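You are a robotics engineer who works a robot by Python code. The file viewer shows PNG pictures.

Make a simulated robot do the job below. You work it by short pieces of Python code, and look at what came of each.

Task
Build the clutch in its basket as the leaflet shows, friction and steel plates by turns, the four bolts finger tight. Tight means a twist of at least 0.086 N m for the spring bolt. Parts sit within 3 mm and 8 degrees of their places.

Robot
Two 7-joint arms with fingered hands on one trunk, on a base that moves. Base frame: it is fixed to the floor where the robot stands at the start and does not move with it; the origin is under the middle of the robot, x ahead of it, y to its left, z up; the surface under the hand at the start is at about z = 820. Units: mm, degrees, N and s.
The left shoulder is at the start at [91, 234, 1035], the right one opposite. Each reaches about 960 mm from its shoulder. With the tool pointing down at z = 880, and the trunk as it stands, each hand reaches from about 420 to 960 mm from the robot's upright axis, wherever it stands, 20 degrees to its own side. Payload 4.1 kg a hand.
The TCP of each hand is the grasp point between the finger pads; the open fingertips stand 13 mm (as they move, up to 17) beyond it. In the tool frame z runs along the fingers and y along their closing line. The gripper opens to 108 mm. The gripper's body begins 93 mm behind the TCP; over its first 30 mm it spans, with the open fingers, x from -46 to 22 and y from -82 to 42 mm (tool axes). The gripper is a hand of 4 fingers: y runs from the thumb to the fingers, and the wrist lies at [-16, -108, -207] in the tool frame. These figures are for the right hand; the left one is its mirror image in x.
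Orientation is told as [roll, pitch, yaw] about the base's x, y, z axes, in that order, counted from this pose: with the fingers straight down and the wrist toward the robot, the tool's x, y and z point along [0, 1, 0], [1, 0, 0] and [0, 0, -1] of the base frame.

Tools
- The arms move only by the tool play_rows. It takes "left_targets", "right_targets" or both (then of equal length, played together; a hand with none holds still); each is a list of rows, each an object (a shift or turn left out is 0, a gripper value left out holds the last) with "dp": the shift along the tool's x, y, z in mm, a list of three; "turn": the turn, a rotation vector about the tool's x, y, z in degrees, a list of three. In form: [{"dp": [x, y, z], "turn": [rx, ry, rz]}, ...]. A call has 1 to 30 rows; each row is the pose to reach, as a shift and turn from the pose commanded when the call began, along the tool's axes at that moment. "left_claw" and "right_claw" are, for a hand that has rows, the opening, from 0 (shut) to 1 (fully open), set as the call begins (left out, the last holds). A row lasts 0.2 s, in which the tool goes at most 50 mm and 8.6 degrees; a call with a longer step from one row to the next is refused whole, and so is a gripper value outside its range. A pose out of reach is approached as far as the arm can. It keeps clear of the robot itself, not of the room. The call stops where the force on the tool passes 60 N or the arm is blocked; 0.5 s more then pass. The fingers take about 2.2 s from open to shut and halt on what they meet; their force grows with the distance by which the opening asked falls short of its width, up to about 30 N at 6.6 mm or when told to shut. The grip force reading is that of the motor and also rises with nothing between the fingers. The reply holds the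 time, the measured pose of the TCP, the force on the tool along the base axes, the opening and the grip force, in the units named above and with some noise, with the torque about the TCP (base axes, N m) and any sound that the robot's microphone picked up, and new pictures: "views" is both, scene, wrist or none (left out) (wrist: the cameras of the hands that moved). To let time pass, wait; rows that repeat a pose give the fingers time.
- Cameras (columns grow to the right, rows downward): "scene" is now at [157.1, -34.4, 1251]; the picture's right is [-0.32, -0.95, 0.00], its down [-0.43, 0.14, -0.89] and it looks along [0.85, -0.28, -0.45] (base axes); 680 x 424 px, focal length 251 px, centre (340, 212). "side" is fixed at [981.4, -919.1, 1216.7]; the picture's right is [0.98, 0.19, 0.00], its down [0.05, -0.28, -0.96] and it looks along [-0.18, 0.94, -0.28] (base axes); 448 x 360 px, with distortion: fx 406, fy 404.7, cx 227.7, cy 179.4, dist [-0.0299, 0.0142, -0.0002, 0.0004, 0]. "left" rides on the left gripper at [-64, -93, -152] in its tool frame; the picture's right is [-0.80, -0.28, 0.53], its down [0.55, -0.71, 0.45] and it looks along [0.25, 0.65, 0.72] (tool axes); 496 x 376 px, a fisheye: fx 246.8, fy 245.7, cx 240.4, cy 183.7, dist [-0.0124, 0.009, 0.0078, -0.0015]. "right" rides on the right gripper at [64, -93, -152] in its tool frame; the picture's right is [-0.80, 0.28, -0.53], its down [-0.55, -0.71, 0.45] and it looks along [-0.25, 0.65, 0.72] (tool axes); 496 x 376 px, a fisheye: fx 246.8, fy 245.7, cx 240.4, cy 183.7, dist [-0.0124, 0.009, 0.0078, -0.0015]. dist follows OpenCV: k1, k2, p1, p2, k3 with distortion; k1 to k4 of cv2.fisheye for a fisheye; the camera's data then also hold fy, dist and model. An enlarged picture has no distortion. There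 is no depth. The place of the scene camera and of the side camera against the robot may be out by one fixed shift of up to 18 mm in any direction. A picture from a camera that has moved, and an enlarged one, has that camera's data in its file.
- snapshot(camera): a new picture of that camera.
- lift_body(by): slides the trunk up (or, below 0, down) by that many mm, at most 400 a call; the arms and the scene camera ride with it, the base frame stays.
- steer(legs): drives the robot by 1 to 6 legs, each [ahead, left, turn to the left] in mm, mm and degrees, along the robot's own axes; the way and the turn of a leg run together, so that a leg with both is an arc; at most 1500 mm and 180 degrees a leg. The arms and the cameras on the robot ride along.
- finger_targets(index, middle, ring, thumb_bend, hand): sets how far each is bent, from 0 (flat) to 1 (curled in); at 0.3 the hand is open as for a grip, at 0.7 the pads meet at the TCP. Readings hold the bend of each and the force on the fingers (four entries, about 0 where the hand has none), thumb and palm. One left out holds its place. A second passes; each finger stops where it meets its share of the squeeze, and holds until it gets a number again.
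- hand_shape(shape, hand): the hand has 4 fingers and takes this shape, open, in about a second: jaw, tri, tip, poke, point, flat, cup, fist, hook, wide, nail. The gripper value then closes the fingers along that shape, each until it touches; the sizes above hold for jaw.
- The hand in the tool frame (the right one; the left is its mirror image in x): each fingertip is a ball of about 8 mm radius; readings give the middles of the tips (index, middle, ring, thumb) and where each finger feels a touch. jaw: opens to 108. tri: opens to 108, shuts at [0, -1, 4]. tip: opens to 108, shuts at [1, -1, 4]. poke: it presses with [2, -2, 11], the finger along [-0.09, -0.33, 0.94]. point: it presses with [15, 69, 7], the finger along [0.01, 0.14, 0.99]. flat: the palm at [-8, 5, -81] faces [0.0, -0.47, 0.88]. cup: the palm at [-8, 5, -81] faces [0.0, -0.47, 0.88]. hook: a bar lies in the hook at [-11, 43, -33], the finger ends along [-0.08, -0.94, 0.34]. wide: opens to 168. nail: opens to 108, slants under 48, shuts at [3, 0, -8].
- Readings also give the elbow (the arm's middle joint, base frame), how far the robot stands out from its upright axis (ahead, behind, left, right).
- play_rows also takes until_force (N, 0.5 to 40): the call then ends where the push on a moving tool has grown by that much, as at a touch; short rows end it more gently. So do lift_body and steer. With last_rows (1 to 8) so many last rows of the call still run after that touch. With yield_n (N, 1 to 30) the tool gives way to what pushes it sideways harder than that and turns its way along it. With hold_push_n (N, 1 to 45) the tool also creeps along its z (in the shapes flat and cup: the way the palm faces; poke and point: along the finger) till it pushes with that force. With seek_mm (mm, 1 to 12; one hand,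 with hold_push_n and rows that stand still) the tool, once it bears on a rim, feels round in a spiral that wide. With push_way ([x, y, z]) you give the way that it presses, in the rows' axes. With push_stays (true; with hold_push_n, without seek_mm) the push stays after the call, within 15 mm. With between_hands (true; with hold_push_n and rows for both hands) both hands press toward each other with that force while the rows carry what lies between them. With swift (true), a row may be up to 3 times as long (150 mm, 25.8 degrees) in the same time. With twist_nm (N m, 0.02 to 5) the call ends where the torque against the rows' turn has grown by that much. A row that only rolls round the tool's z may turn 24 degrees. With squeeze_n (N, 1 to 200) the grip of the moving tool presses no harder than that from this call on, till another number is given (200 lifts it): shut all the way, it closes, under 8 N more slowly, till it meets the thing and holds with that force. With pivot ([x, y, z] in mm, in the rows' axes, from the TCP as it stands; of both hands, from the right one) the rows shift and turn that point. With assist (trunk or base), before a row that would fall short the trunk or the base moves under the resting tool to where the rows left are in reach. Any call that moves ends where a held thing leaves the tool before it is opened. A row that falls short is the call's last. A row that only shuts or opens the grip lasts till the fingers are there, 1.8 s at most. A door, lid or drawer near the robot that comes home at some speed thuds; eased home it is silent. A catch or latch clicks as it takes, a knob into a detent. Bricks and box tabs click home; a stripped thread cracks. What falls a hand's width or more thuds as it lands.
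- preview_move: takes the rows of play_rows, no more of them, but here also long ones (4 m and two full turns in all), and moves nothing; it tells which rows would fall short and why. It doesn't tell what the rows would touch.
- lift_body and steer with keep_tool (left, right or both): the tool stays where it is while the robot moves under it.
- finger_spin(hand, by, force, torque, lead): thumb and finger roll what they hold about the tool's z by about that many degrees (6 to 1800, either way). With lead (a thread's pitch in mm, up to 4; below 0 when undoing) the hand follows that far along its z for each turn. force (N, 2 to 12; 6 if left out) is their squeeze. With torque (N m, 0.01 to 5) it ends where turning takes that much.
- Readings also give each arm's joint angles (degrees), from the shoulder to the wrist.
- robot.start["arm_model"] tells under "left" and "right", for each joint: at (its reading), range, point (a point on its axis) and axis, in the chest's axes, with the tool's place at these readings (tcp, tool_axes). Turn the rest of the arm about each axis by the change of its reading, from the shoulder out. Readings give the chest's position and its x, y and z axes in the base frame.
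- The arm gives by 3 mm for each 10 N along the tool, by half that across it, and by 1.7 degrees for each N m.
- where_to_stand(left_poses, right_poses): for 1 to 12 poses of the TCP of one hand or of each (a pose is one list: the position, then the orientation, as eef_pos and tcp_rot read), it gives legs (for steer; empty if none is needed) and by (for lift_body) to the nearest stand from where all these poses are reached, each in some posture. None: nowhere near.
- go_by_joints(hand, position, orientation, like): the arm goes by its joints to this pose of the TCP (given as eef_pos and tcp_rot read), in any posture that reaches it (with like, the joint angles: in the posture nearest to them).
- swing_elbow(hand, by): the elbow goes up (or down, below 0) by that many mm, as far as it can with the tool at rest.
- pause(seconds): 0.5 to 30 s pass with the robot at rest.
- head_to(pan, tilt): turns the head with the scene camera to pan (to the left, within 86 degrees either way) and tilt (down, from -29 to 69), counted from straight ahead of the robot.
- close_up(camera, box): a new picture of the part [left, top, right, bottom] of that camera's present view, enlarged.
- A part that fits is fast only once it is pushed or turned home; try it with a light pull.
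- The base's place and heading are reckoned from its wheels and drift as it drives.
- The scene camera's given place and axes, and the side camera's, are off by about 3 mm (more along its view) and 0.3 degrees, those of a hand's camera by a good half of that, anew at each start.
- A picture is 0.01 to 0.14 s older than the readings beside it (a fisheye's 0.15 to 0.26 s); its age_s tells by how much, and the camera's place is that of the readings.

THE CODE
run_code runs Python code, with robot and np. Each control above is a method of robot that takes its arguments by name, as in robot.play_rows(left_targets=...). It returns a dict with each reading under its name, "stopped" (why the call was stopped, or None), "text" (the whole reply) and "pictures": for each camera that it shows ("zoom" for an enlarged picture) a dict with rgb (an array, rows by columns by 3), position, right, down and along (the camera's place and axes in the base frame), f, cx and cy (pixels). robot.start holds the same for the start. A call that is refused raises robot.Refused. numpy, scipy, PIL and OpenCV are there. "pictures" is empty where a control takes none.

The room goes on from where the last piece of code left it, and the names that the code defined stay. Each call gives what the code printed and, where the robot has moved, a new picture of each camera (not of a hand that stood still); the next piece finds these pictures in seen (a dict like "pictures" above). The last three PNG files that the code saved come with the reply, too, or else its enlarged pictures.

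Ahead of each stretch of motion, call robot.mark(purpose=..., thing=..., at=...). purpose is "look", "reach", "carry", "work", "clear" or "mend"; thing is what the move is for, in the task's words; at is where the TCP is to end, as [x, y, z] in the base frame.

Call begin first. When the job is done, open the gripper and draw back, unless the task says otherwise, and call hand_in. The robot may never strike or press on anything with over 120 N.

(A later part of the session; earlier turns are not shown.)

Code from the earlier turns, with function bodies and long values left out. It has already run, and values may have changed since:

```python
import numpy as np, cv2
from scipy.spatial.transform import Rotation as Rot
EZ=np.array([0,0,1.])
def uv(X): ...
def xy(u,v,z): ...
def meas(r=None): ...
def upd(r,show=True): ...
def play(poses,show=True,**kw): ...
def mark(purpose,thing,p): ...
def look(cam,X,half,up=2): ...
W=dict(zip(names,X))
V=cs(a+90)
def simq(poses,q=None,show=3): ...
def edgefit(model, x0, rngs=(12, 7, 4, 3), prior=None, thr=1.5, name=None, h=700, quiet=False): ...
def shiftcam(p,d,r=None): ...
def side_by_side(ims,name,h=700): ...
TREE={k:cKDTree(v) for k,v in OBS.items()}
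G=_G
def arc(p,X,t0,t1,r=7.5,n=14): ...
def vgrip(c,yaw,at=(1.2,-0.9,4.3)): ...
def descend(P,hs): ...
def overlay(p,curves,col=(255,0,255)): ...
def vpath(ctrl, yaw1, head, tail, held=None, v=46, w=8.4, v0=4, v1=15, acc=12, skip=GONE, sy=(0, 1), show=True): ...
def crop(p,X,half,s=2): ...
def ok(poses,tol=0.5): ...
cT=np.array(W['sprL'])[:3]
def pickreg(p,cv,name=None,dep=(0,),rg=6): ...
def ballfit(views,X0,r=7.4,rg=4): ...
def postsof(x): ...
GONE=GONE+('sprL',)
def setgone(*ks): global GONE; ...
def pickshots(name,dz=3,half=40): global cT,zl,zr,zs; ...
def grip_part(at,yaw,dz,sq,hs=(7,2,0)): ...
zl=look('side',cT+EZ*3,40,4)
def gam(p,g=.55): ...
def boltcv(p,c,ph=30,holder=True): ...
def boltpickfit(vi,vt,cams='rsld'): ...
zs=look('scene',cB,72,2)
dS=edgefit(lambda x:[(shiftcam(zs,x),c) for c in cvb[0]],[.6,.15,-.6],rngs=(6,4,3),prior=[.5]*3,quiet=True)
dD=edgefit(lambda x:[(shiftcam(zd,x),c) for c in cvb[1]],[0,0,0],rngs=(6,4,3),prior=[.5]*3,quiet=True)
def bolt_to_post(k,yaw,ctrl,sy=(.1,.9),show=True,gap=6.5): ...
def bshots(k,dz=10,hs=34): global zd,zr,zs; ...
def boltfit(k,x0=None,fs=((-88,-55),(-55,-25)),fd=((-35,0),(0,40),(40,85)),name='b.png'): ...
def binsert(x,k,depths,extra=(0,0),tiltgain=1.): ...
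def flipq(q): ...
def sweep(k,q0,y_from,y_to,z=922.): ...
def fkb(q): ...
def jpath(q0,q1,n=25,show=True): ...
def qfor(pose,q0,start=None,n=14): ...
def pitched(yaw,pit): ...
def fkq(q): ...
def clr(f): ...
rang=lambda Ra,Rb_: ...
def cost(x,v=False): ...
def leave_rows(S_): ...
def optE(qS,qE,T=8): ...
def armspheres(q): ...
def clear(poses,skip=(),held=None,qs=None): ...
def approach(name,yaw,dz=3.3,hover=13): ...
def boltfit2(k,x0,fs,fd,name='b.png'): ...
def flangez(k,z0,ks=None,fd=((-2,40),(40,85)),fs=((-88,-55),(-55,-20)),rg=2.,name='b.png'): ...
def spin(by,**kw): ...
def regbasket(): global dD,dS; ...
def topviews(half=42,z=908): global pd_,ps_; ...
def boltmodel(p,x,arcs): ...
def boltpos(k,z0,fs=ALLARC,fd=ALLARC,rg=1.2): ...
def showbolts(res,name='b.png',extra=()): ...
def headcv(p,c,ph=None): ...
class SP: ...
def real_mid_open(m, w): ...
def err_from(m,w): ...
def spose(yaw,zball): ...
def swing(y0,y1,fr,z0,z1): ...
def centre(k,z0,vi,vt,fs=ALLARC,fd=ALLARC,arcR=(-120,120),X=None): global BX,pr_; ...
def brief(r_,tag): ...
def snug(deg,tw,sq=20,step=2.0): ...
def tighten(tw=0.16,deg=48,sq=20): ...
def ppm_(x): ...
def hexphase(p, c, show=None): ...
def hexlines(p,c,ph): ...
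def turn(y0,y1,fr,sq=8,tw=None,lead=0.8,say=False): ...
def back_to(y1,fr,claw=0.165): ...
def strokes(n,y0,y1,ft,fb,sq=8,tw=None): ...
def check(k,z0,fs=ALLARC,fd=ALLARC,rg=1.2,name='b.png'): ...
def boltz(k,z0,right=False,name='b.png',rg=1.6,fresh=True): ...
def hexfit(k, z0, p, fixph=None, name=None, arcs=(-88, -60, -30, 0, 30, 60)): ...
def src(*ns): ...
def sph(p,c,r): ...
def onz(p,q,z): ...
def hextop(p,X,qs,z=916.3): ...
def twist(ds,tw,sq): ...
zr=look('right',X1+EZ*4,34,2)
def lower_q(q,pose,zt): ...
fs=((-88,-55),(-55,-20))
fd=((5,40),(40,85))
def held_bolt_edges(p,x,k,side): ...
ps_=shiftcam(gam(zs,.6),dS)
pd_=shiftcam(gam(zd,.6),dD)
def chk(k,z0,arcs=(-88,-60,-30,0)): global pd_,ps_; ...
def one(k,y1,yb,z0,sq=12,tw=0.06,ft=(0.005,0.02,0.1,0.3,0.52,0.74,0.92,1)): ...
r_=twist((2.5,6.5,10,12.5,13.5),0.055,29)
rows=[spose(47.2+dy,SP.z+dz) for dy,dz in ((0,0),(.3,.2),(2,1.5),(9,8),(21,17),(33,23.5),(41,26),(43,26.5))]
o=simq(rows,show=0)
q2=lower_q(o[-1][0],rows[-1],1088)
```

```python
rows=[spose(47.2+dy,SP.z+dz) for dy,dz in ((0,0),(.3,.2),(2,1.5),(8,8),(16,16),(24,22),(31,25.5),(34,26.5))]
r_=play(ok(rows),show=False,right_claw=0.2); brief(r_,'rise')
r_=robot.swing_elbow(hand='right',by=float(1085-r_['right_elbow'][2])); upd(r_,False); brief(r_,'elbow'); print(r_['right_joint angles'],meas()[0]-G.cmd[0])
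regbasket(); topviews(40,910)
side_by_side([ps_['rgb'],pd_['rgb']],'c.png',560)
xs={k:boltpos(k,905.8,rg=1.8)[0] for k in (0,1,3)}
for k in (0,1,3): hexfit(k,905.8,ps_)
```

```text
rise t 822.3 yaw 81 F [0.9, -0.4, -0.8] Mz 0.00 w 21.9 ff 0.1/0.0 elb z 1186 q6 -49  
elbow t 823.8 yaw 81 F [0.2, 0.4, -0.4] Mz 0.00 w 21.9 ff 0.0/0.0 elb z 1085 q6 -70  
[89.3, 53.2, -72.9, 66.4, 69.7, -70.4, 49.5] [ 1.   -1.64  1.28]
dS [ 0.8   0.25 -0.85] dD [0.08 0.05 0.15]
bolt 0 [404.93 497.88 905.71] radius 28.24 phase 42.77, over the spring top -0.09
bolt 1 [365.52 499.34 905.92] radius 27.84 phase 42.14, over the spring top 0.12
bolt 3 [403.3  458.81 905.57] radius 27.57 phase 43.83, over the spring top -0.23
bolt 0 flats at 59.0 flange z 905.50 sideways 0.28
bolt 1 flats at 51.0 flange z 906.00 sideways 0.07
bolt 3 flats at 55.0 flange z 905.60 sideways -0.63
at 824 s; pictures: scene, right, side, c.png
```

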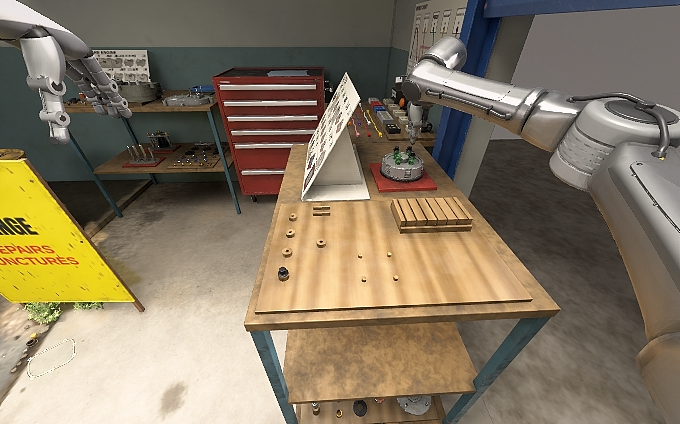

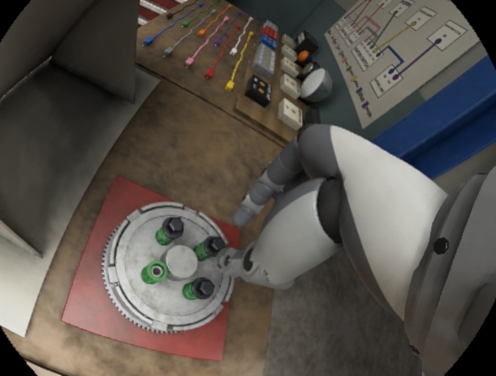

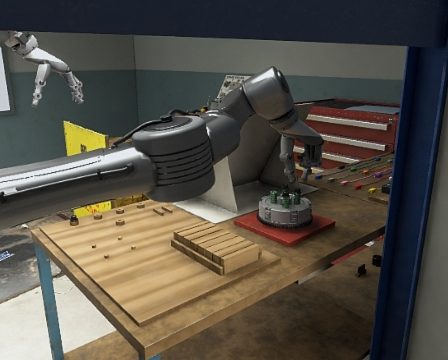

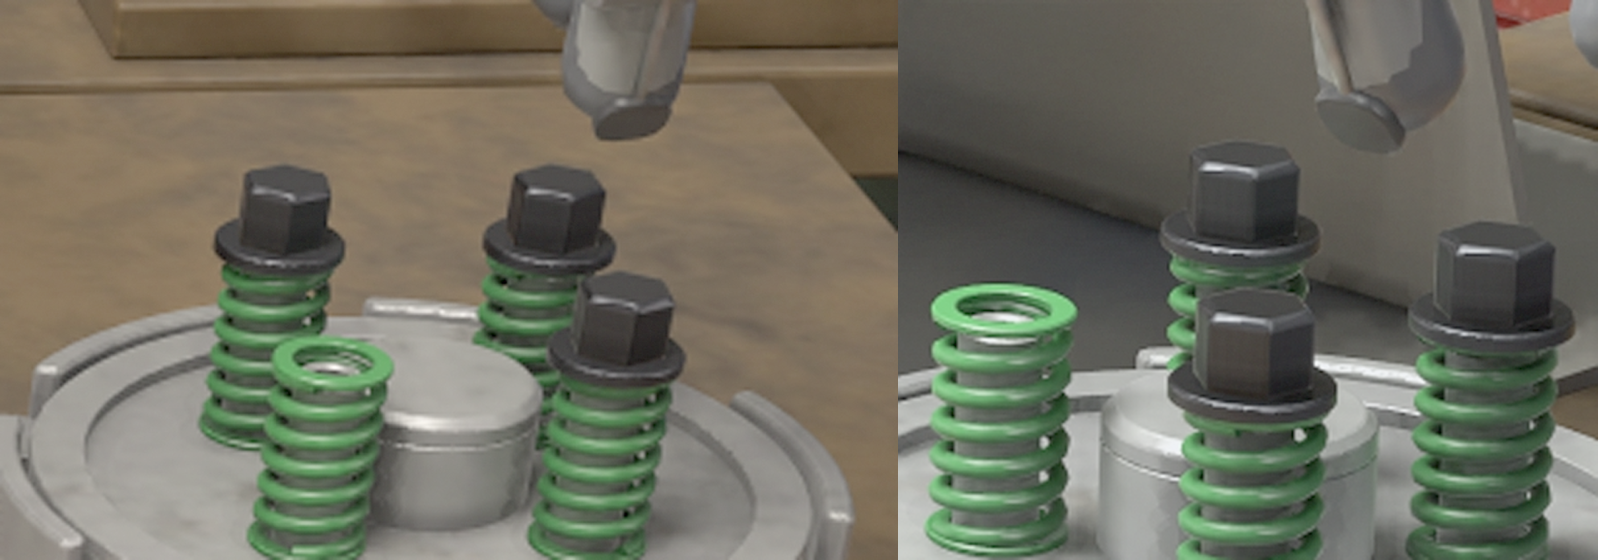

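```python
from scipy.spatial import cKDTree
c_=(xs[1]+xs[3])/2; HUBX=[384.55,478.9,903.7,43.0]; POST=postsof(HUBX); print([uv(p).round(2) for p in POST])
def boltcloud(k,zt=916.8):
    t=np.linspace(0,2*np.pi,24,endpoint=False); P=POST[k]
    return np.vstack([np.c_[P[0]+r*np.cos(t),P[1]+r*np.sin(t),np.full(24,z)] for r,z in [(7.6,z) for z in range(876,906,3)]+[(9.6,905.8),(9.6,907.6),(7,910),(7,913),(7,zt),(3.5,zt)]])
for k in (0,1,3): TREE['post%d'%k]=cKDTree(boltcloud(k))
SAT=(-1.5,-2.3,3.9)
PG=vgrip(np.array(W['b4'])[:3]-EZ*3.3,120,SAT); q_=G.cmd[0]
poses=vpath([q_+EZ*8-V*25,xy(405,325,950),xy(225,175,912),PG[0]+EZ*62,PG[0]+EZ*24],120,[],descend(PG,(16,13)),None,v0=8,sy=(.05,.85))
```

```text
[array([405.03, 498.  , 903.7 ]), array([365.45, 499.38, 903.7 ]), array([364.07, 459.8 , 903.7 ]), array([403.65, 458.42, 903.7 ])]
17 {'ha/table': (25.5, 15.5), 'ha/basket': (31.6, 1.5), 'ha/b4': (2.6, 15.5), 'ha/post0': (24.1, 1.0), 'ha/post2': (34.5, 1.5), 'ha/post3': (17.5, 1.5)} end q [ 90.  42. -75. 139.  57. -86.  94.] max err 0.0 elb z 1093.0
[[403, 486, 946], [400, 462, 947], [390, 428, 946], [373, 388, 944], [351, 349, 941], [326, 313, 937], [298, 279, 933], [268, 246, 928], [236, 216, 924], [203, 187, 919], [168, 159, 914], [133, 134, 907], [98, 111, 900], [73, 96, 891], [61, 89, 877], [61, 89, 869], [61, 89, 866]]
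at 824 s; pictures: none, as the robot has not moved
```

```python
def torows(ps):
    p0,Rc_=G.cmd; return [dict(dp=(Rc_.T@(p-p0)).round(3).tolist(),turn=np.degrees(Rot.from_matrix(Rc_.T@R).as_rotvec()).round(3).tolist()) for p,R in ps]
pv=robot.preview_move(right_targets=torows(poses+descend(PG,(7,0)))); print(pv['text'][:500])
assert 'short' not in pv['text'] or 'no row' in pv['text'].lower() or 'none' in pv['text'].lower()
mark('reach','spring bolt',PG[0])
r_=play(ok(poses),show=False,right_claw=0.2); brief(r_,'at b4')
r_=robot.pause(seconds=0.5); upd(r_,False); print(meas()[0]-G.cmd[0])
pickshots('b4',3,34); zd=look('side',cT+EZ*3,34,4)
Xi,Xt,m_=boltpickfit([('r',50,200),('s',50,170),('l',-20,130),('d',60,175)],[('r',190,280),('s',100,170),('l',100,250),('d',-20,50)])
```

```text
every row is in reach
right fingertips at the last pose, as now bent (base frame): [[459.0, -88.0, 847.0], [465.0, -112.0, 902.0], [482.0, -118.0, 911.0], [455.0, -125.0, 848.0]]
at b4 t 828.2 yaw 120 F [0.5, 0.0, 0.1] Mz -0.01 w 21.9 ff 0.1/0.1 elb z 1061 q6 -87  
[ 1.72  1.4  -2.14]
gsearch [0.81 0.75 1.25 0.  ] next [ 0.77  1.25  0.25 -3.  ]
reg [ 0.8  -1.14 -0.25] in cam axes [ 0.32  1.35 -0.25]
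gsearch [0.45 0.5  0.   0.  ] next [ 0.29 -0.5   0.75  0.  ]
reg [ 0.36 -0.31  0.1 ] in cam axes [ 0.47 -0.07 -0.06]
gsearch [ 0.94 -0.5  -1.25  0.  ] next [ 0.68  0.5  -0.75  0.  ]
reg [0.54 0.84 0.98] in cam axes [-0.79 -1.15 -0.07]
gsearch [0.57 0.5  0.5  0.  ] next [0.38 1.5  1.   0.  ]
reg [ 0.44 -0.18 -0.59] in cam axes [ 0.39  0.64 -0.09]
ball miss [np.float64(0.23), np.float64(0.15), np.float64(0.16), np.float64(0.03)] tool [-3.64 16.35  5.11]
ball miss [np.float64(2.41), np.float64(6.05), np.float64(2.68), np.float64(2.06)] tool [ -1.62 -19.33   5.02]
middle in commanded tool axes [-2.63 -1.49  5.06]
at 829 s; pictures: scene, right, side, b.png, a.png
```

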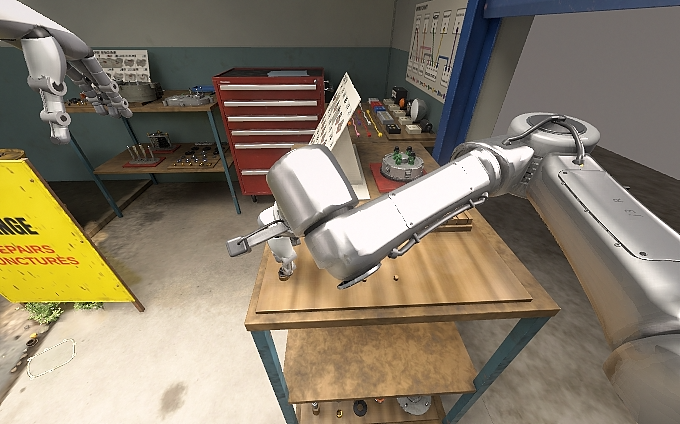

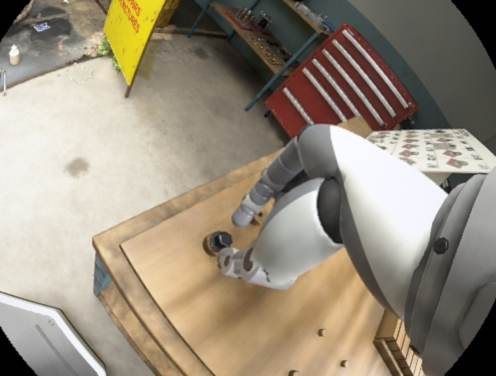

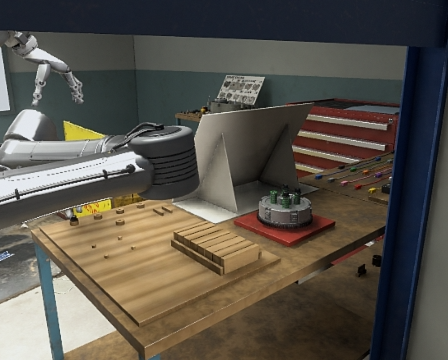

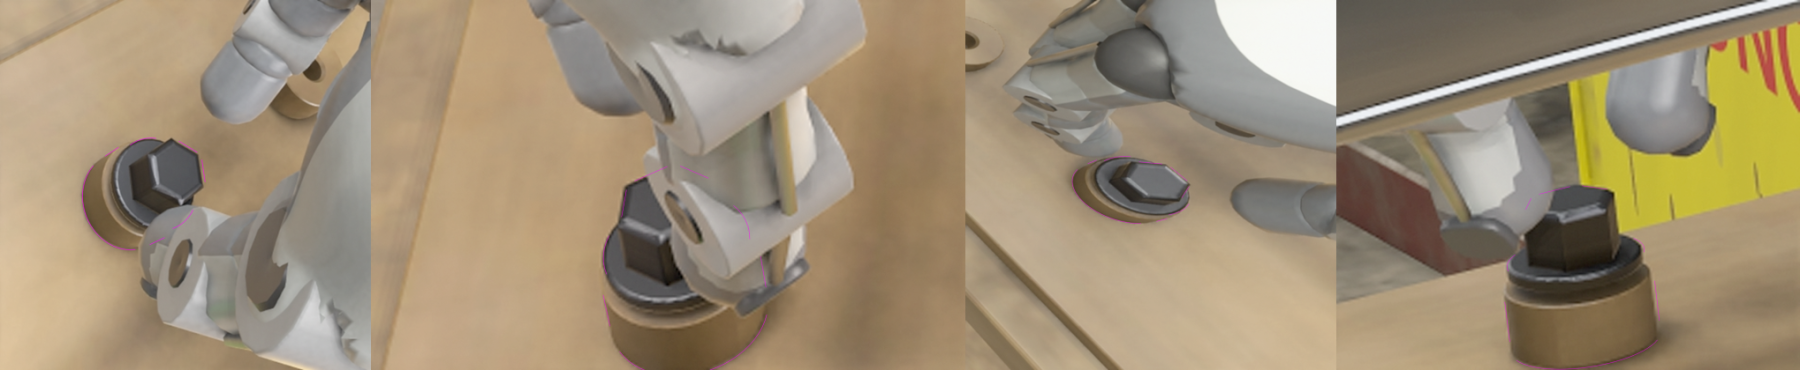

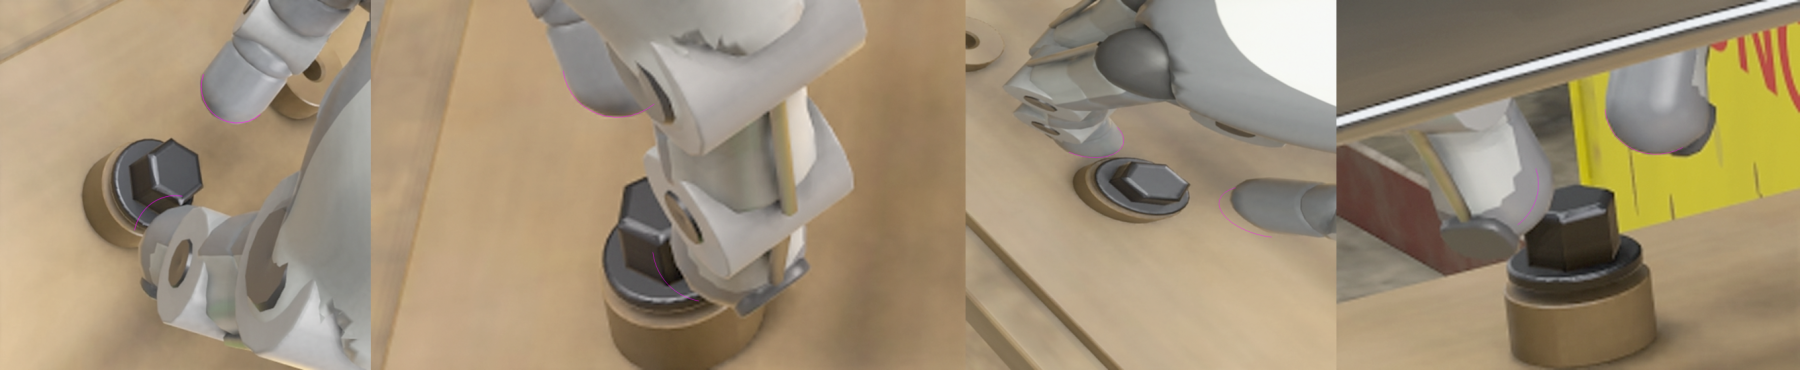

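```python
d_={}
for k,p,rg,dep in (('r',zr,6,(-3,0,3)),('s',zs,2.5,(0,)),('l',zl,8,(0,)),('d',zd,2.5,(0,))):
    p=gam(p,.7); d_[k]=pickreg(p,boltcv(p,cT),rg=rg,dep=dep)
vt=[(d_[k],t0,t1) for k,t0,t1 in [('r',190,280),('s',100,160),('l',100,250),('d',-20,50)]]
Xt=ballfit(vt,G.cmd[0]+G.cmd[1]@np.array([-4.7,-20,5.5]),rg=1.5)
side_by_side([overlay(p,[arc(p,Xt,t0,t1,7.4)]) for p,t0,t1 in vt],'a.png',420)
m_=G.cmd[1].T@((Xi+Xt)/2-G.cmd[0]); print(m_)
```

```text
gsearch [0.81 0.75 1.25 0.  ] next [ 0.77  1.25  0.25 -3.  ]
reg [ 0.8  -1.14 -0.25] in cam axes [ 0.32  1.35 -0.25]
gsearch [0.45 0.5  0.   0.  ] next [ 0.29 -0.5   0.75  0.  ]
reg [ 0.36 -0.31  0.1 ] in cam axes [ 0.47 -0.07 -0.06]
gsearch [ 0.94 -0.5  -1.25  0.  ] next [ 0.68  0.5  -0.75  0.  ]
reg [0.54 0.84 0.98] in cam axes [-0.79 -1.15 -0.07]
gsearch [0.57 0.5  0.5  0.  ] next [0.38 1.5  1.   0.  ]
reg [ 0.44 -0.18 -0.59] in cam axes [ 0.39  0.64 -0.09]
ball miss [np.float64(0.39), np.float64(0.56), np.float64(0.36), np.float64(0.52)] tool [ -4.21 -20.36   5.55]
[-3.92 -2.    5.33]
at 829 s; pictures: a.png
```

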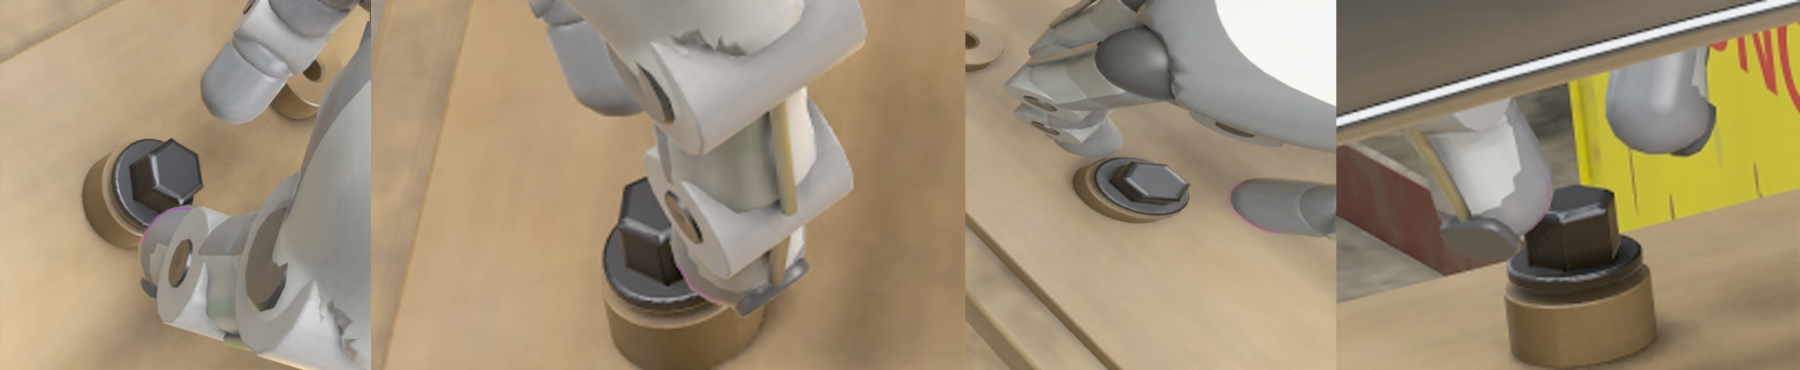

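```python
at_=(m_[0]+.6,m_[1]-.3,m_[2])
mark('reach','spring bolt',vgrip(cT-EZ*3.3,120,at_)[0])
r_=grip_part(at_,120,3.3,10); brief(r_,'grip'); print(r_.get('right_touch'),r_['right_fingertips'])
setgone('b4'); BAT=(-0.8,-1.2,4.6); BOFF=0*V
poses,hov=bolt_to_post(2,102,[xy(235,185,905),xy(365,320,940)],gap=7,sy=(.2,.95))
pickshots('b4',3,34)
```

```text
t 831.3 stop None | uv [ 60.61  90.16 852.  ] rpy [ -0.5   -0.4  119.69] F [1.3, 1.3, 2.1] M [0.02, 0.0, 0.01] w 6.5 ff [8.9, 0.0, 0.0, 0.0, 7.0, 0.1]
   tips [[2.4, 9.9, 5.2], [-8.8, -3.9, -56.9], [-27.0, -7.2, -66.1], [-0.6, -12.7, 3.0]] q [87.8, 40.8, -75.7, 139.8, 53.8, -87.1, 94.2] elb [ 459.  100. 1051.] chest z 999.5
   >> right_mean force: [0.42, 0.55, 0.47] | right_touch: [[1.6, 5.5, 5.4], -, -, [0.5, -6.9, 2.7]] | right joints allow a turn about the tool's z of: [80.0, -250.0]
grip t 831.3 yaw 120 F [1.3, 1.3, 2.1] Mz 0.01 w 6.5 ff 8.9/7.0 elb z 1051 q6 -87  
[[1.6, 5.5, 5.4], None, None, [0.5, -6.9, 2.7]] [[2.4, 9.9, 5.2], [-8.8, -3.9, -56.9], [-27.0, -7.2, -66.1], [-0.6, -12.7, 3.0]]
17 {'ha/basket': (20.7, 15.5), 'ha/post1': (18.7, 15.5), 'ha/post2': (17.6, 15.5), 'ha/post3': (27.2, 15.5), 'ha/boss': (30.7, 15.5), 'he/table': (32.8, 1.0), 'he/basket': (8.1, 15.5), 'he/post1': (22.5, 15.5), 'he/post2': (5.1, 15.5), 'he/post3': (23.8, 15.5), 'he/boss': (19.5, 15.5)} end q [ 86.  57. -69.  77.  77. -65.  34.] max err 0.0 elb z 1088.0
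[[60, 89, 876], [78, 99, 887], [108, 119, 894], [143, 144, 901], [177, 172, 907], [210, 201, 913], [240, 231, 920], [269, 264, 926], [296, 299, 933], [319, 335, 940], [339, 374, 948], [354, 412, 954], [361, 442, 957], [363, 461, 954], [363, 461, 944], [363, 461, 937], [363, 461, 935]]
at 831 s; pictures: scene, right, side, a.png
```

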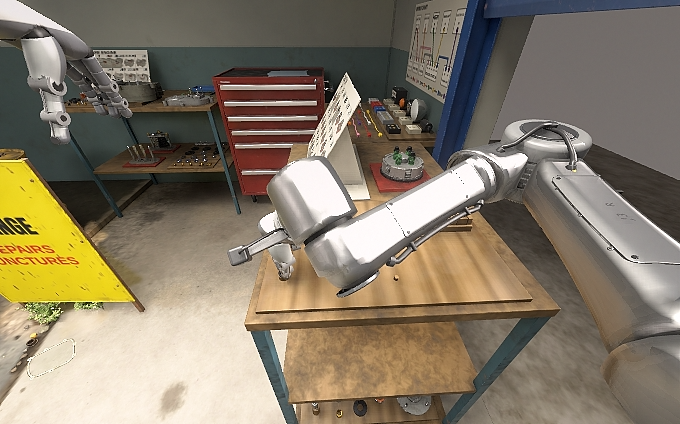

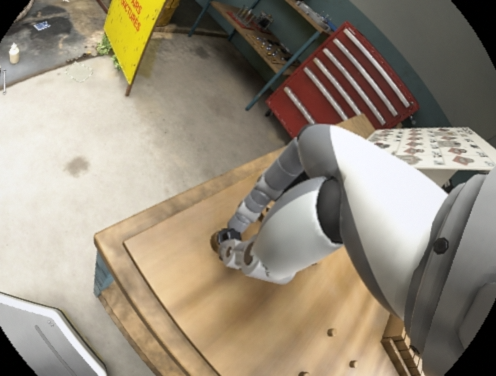

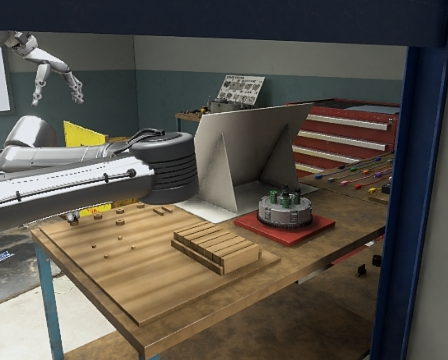

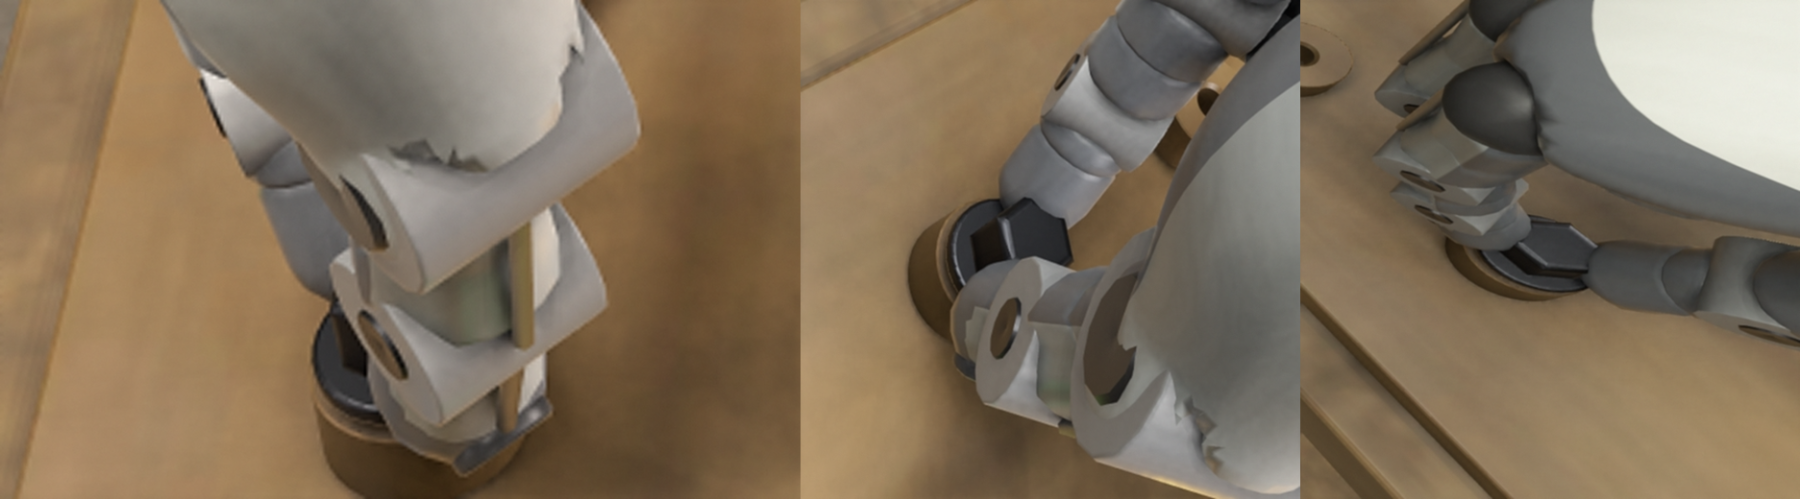

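```python
mark('carry','spring bolt',hov[0]-EZ*12)
r_=play(ok(poses),show=False); brief(r_,'over post 2'); print(r_.get('right_touch'),r_['right_fingertips'])
r_=robot.pause(seconds=0.5); upd(r_,False); print(meas()[0]-G.cmd[0])
regbasket(); bshots(2); ps_=shiftcam(gam(zs,.6),dS); pd_=shiftcam(gam(zd,.6),dD)
xb=boltfit(2,np.r_[uv(POST[2]+EZ*7),0,0],fs,fd)
xb=boltfit2(2,xb,fs,fd,name='c.png')
```

```text
over post 2 t 836.3 yaw 102 F [0.0, 0.3, -0.4] Mz 0.00 w 5.4 ff 10.1/9.9 elb z 1076 q6 -66  
[[0.9, 5.0, 4.9], None, None, [0.0, -7.5, 3.6]] [[0.6, 9.2, 5.6], [-9.1, -3.4, -62.9], [-27.2, -4.9, -71.1], [-0.6, -12.7, 3.0]]
[1.73 0.01 1.  ]
dS [ 0.84  0.23 -0.54] dD [0.1  0.03 0.11]
gsearch [ 0.87 -1.1  -0.35  0.  ] next [ 0.83 -1.55  1.45  0.  ]
gsearch [0.62 1.15 0.1  0.  ] next [0.51 1.15 1.45 0.  ]
fit [364.81 457.32 911.3   -0.76   1.32] med 1.0 n 105
bolt tip from the post: U 0.73 V -2.49, gap 7.6, tilt -0.76 1.32
bolt tip from the post: U 0.75 V -2.50, gap 7.6, tilt -0.98 1.57
at 837 s; pictures: scene, right, side, a.png, b.png, c.png
```

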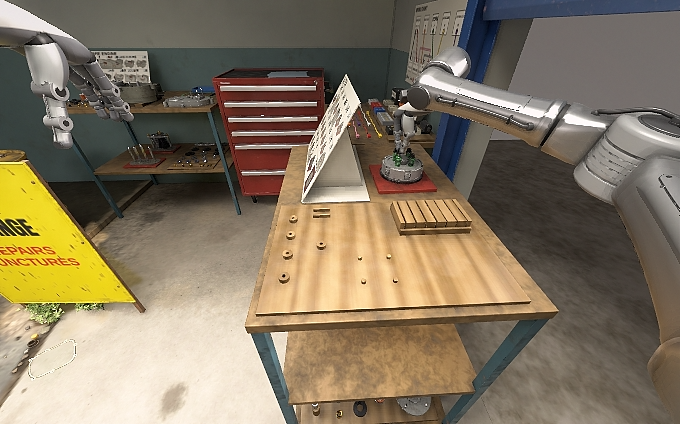

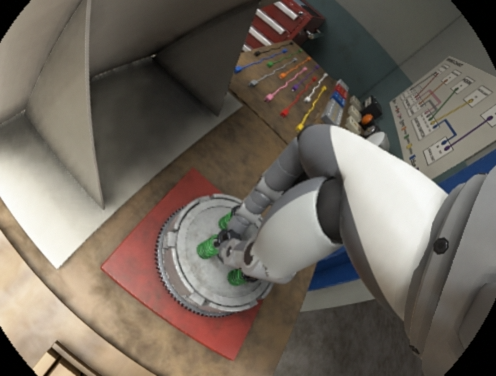

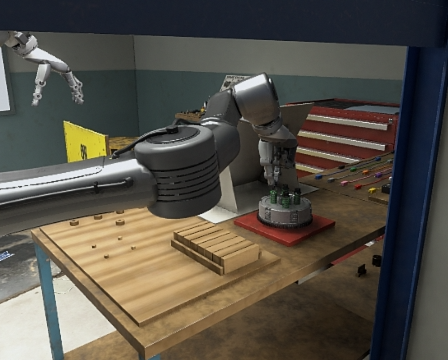

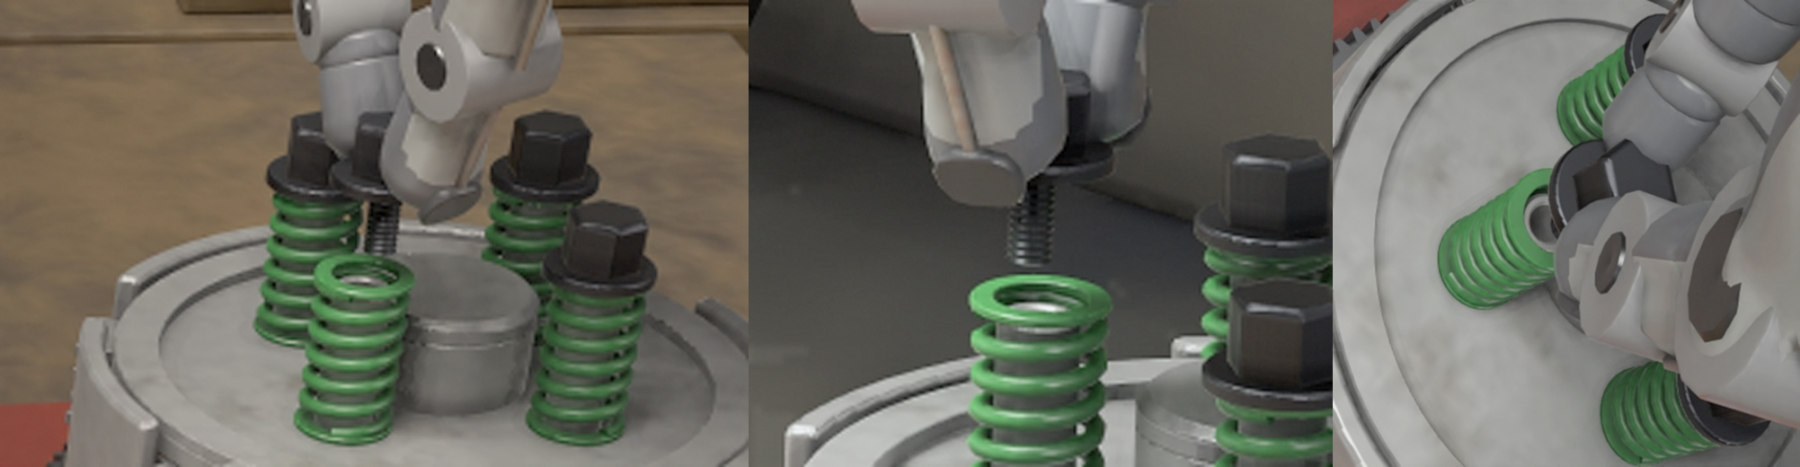

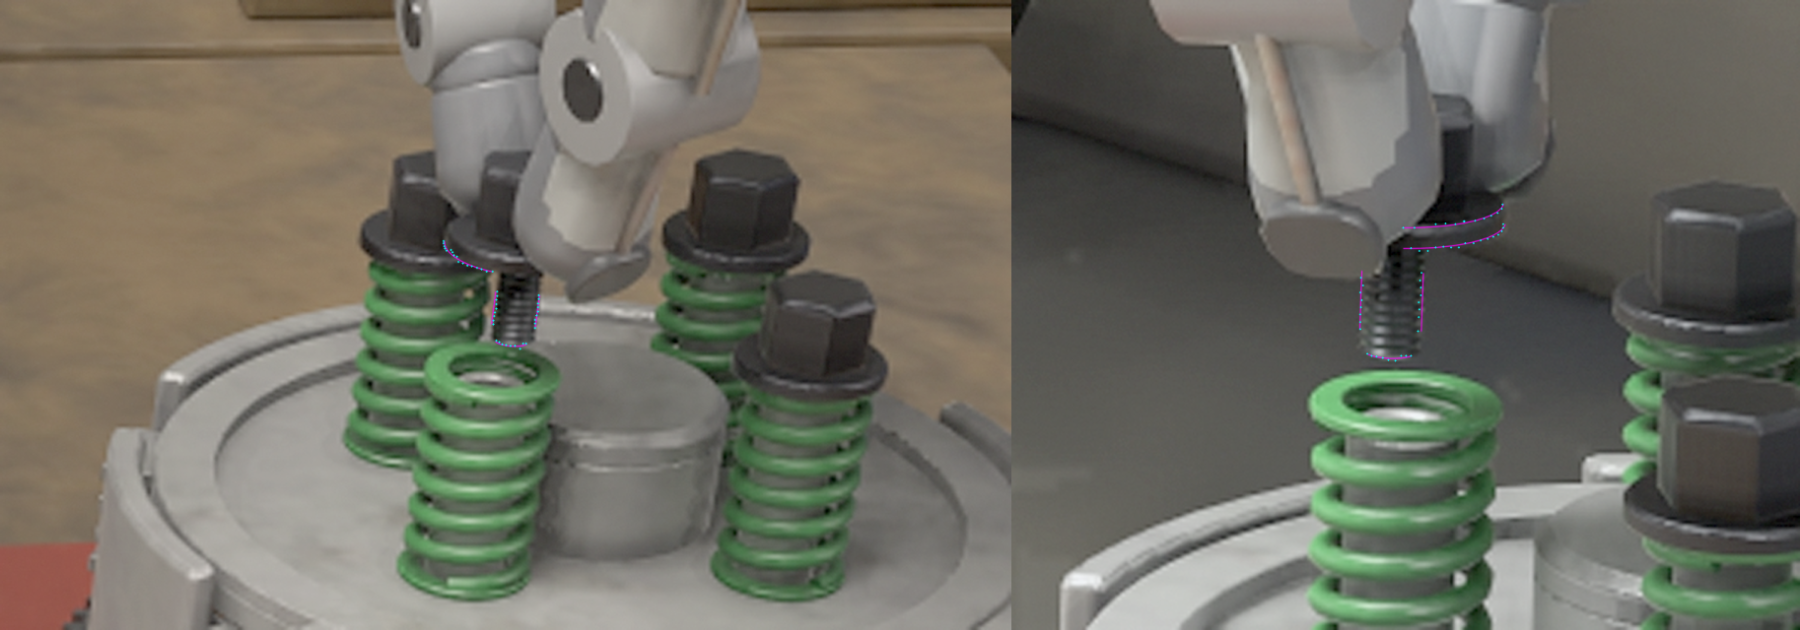

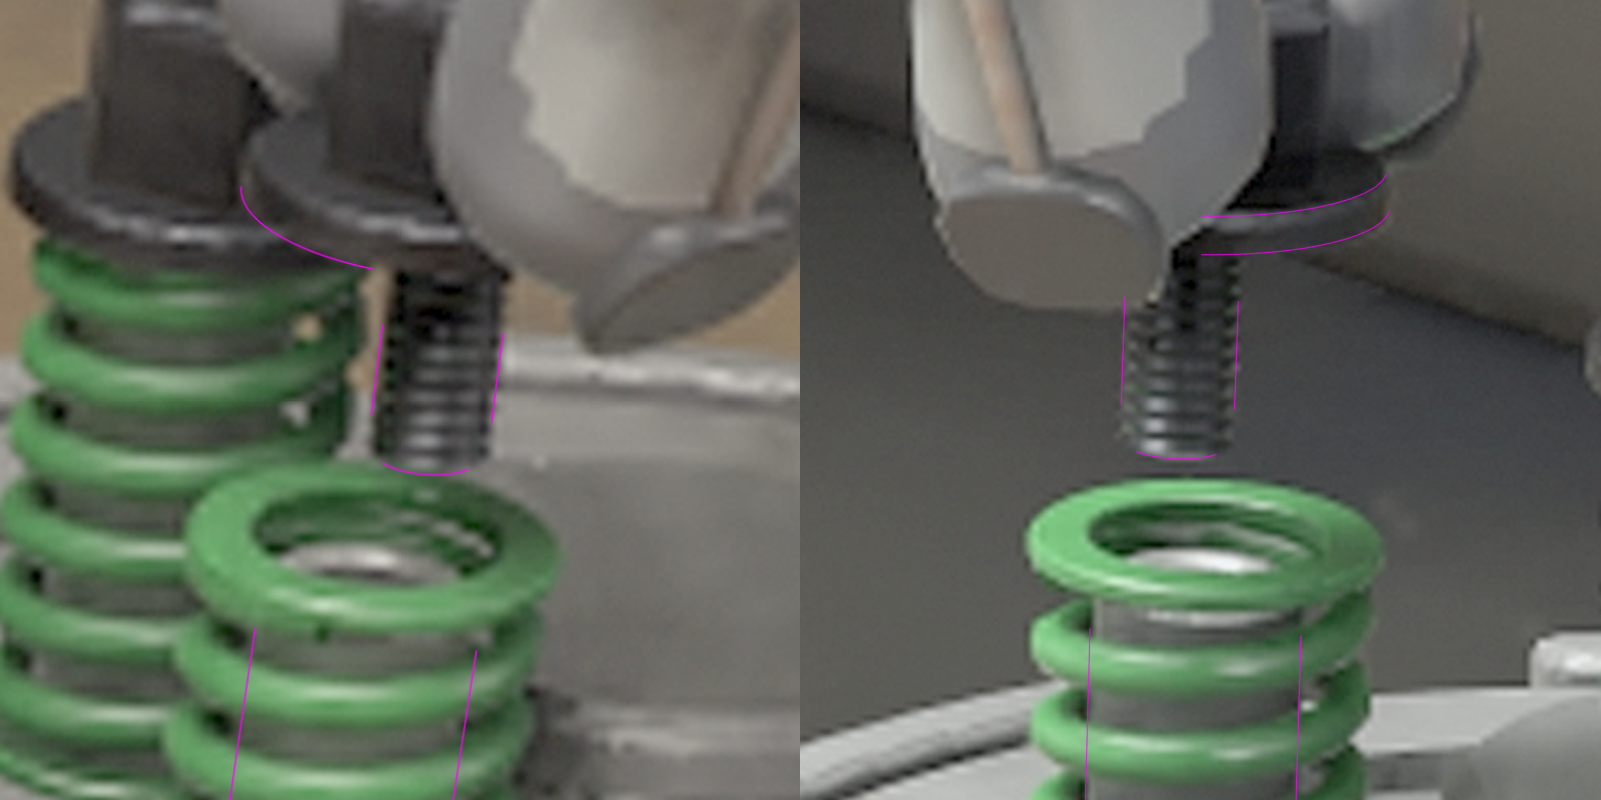

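```python
rows=binsert(xb,2,(-4.2,-2.9,-2.7),tiltgain=.6)
r_=play(rows,show=False); brief(r_,'lower')
regbasket(); bshots(2); ps_=shiftcam(gam(zs,.6),dS); pd_=shiftcam(gam(zd,.6),dD)
xb=boltfit(2,np.r_[uv(POST[2]+EZ*2.8),0,0],fs,fd)
xb=boltfit2(2,xb,fs,fd,name='c.png')
```

```text
lower t 838.1 yaw 102 F [-0.6, 0.3, -0.1] Mz -0.02 w 5.6 ff 9.9/9.5 elb z 1074 q6 -64  
dS [ 0.88  0.18 -0.57] dD [0.09 0.03 0.11]
gsearch [ 0.74 -0.5   1.45  0.  ] next [ 0.73 -0.2   0.25  0.  ]
gsearch [ 0.7  -0.5  -0.05  0.  ] next [ 0.57 -0.8   1.15  0.  ]
fit [364.25 459.96 907.17   1.46   4.39] med 0.99 n 76
bolt tip from the post: U 0.18 V 0.16, gap 3.5, tilt 1.46 4.39
bolt tip from the post: U 0.07 V 0.23, gap 3.3, tilt 2.79 3.88
at 838 s; pictures: scene, right, side, a.png, b.png, c.png
```

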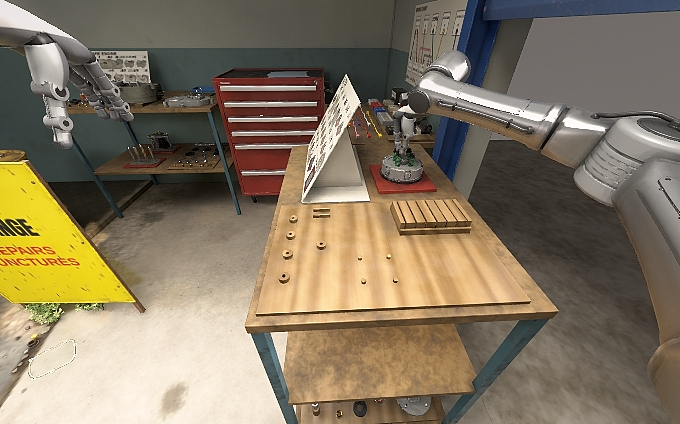

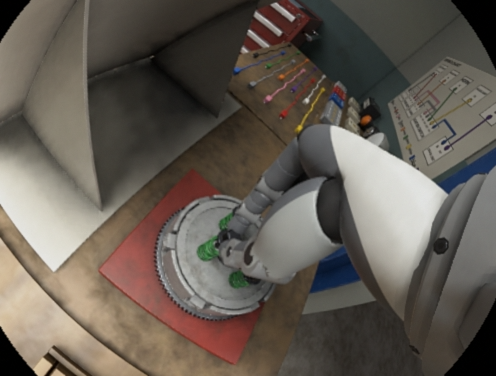

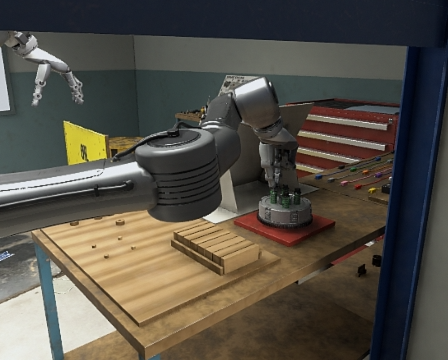

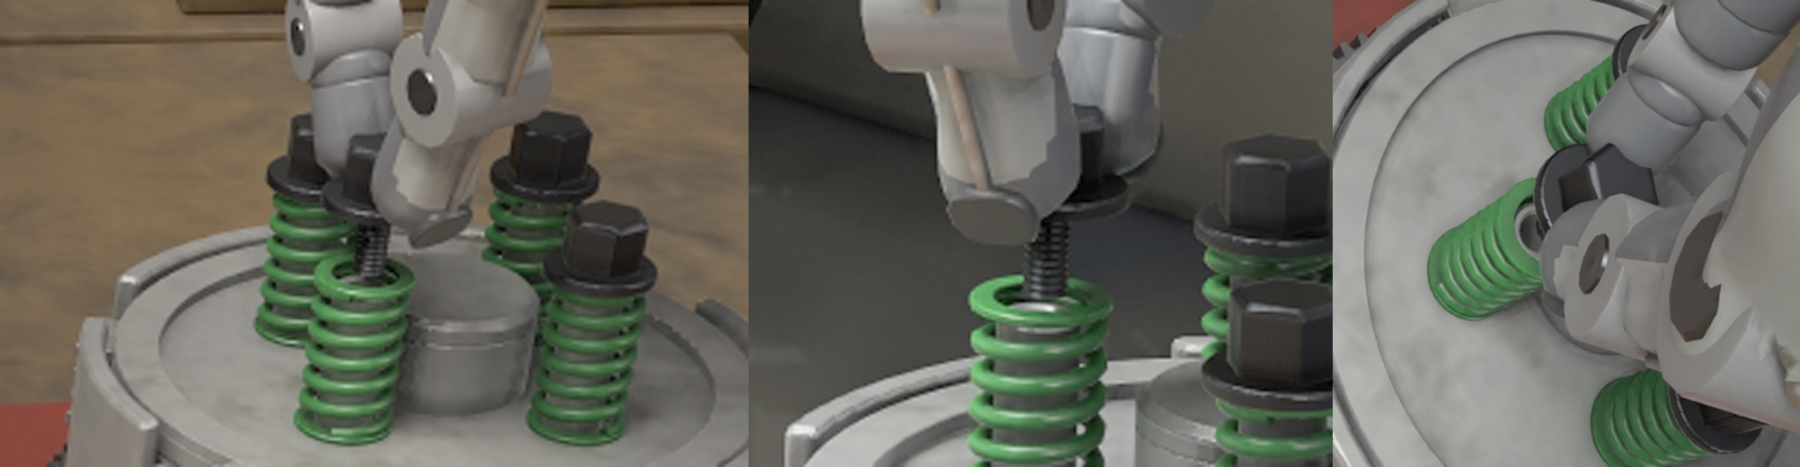

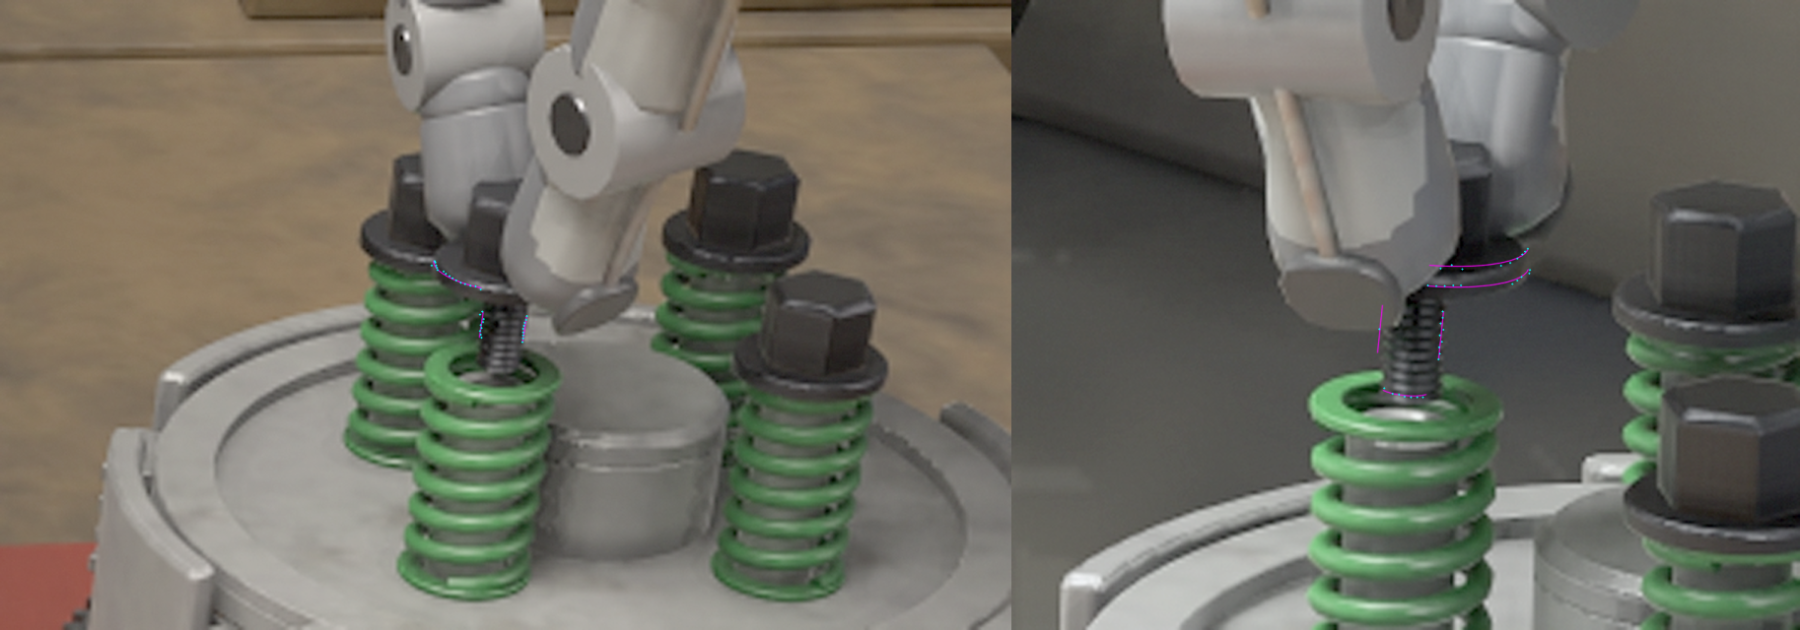

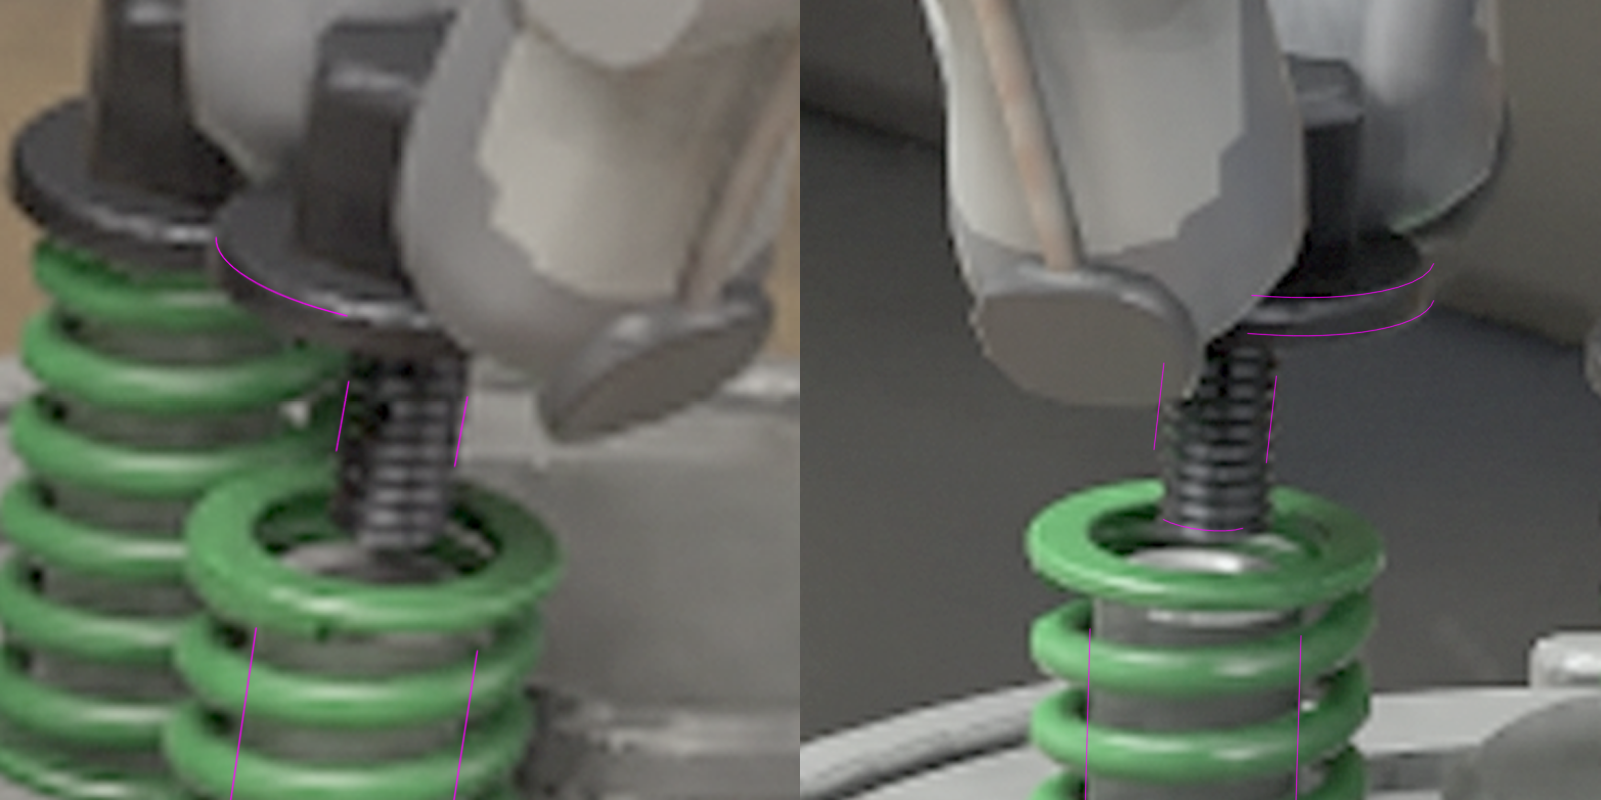

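```python
xb=edgefit(lambda x:[(p,c) for p,sd in ((ps_,()),(pd_,fd)) for c in held_bolt_edges(p,x,2,sd)],np.r_[uv(POST[2]+EZ*2.5)+[.44,.5,0],-.3,.6],rngs=(4,3,3),prior=[.5,.5,.5,.7,.7],quiet=True)
side_by_side([overlay(crop(p,POST[2]+EZ*9,19,2),held_bolt_edges(p,xb,2,sd)) for p,sd in ((ps_,fs),(pd_,fd))],'c.png',700); print((xb-np.r_[uv(POST[2]),0,0]).round(2))
```

```text
[ 0.32  0.39  2.45 -0.5   0.81]
at 838 s; pictures: c.png
```

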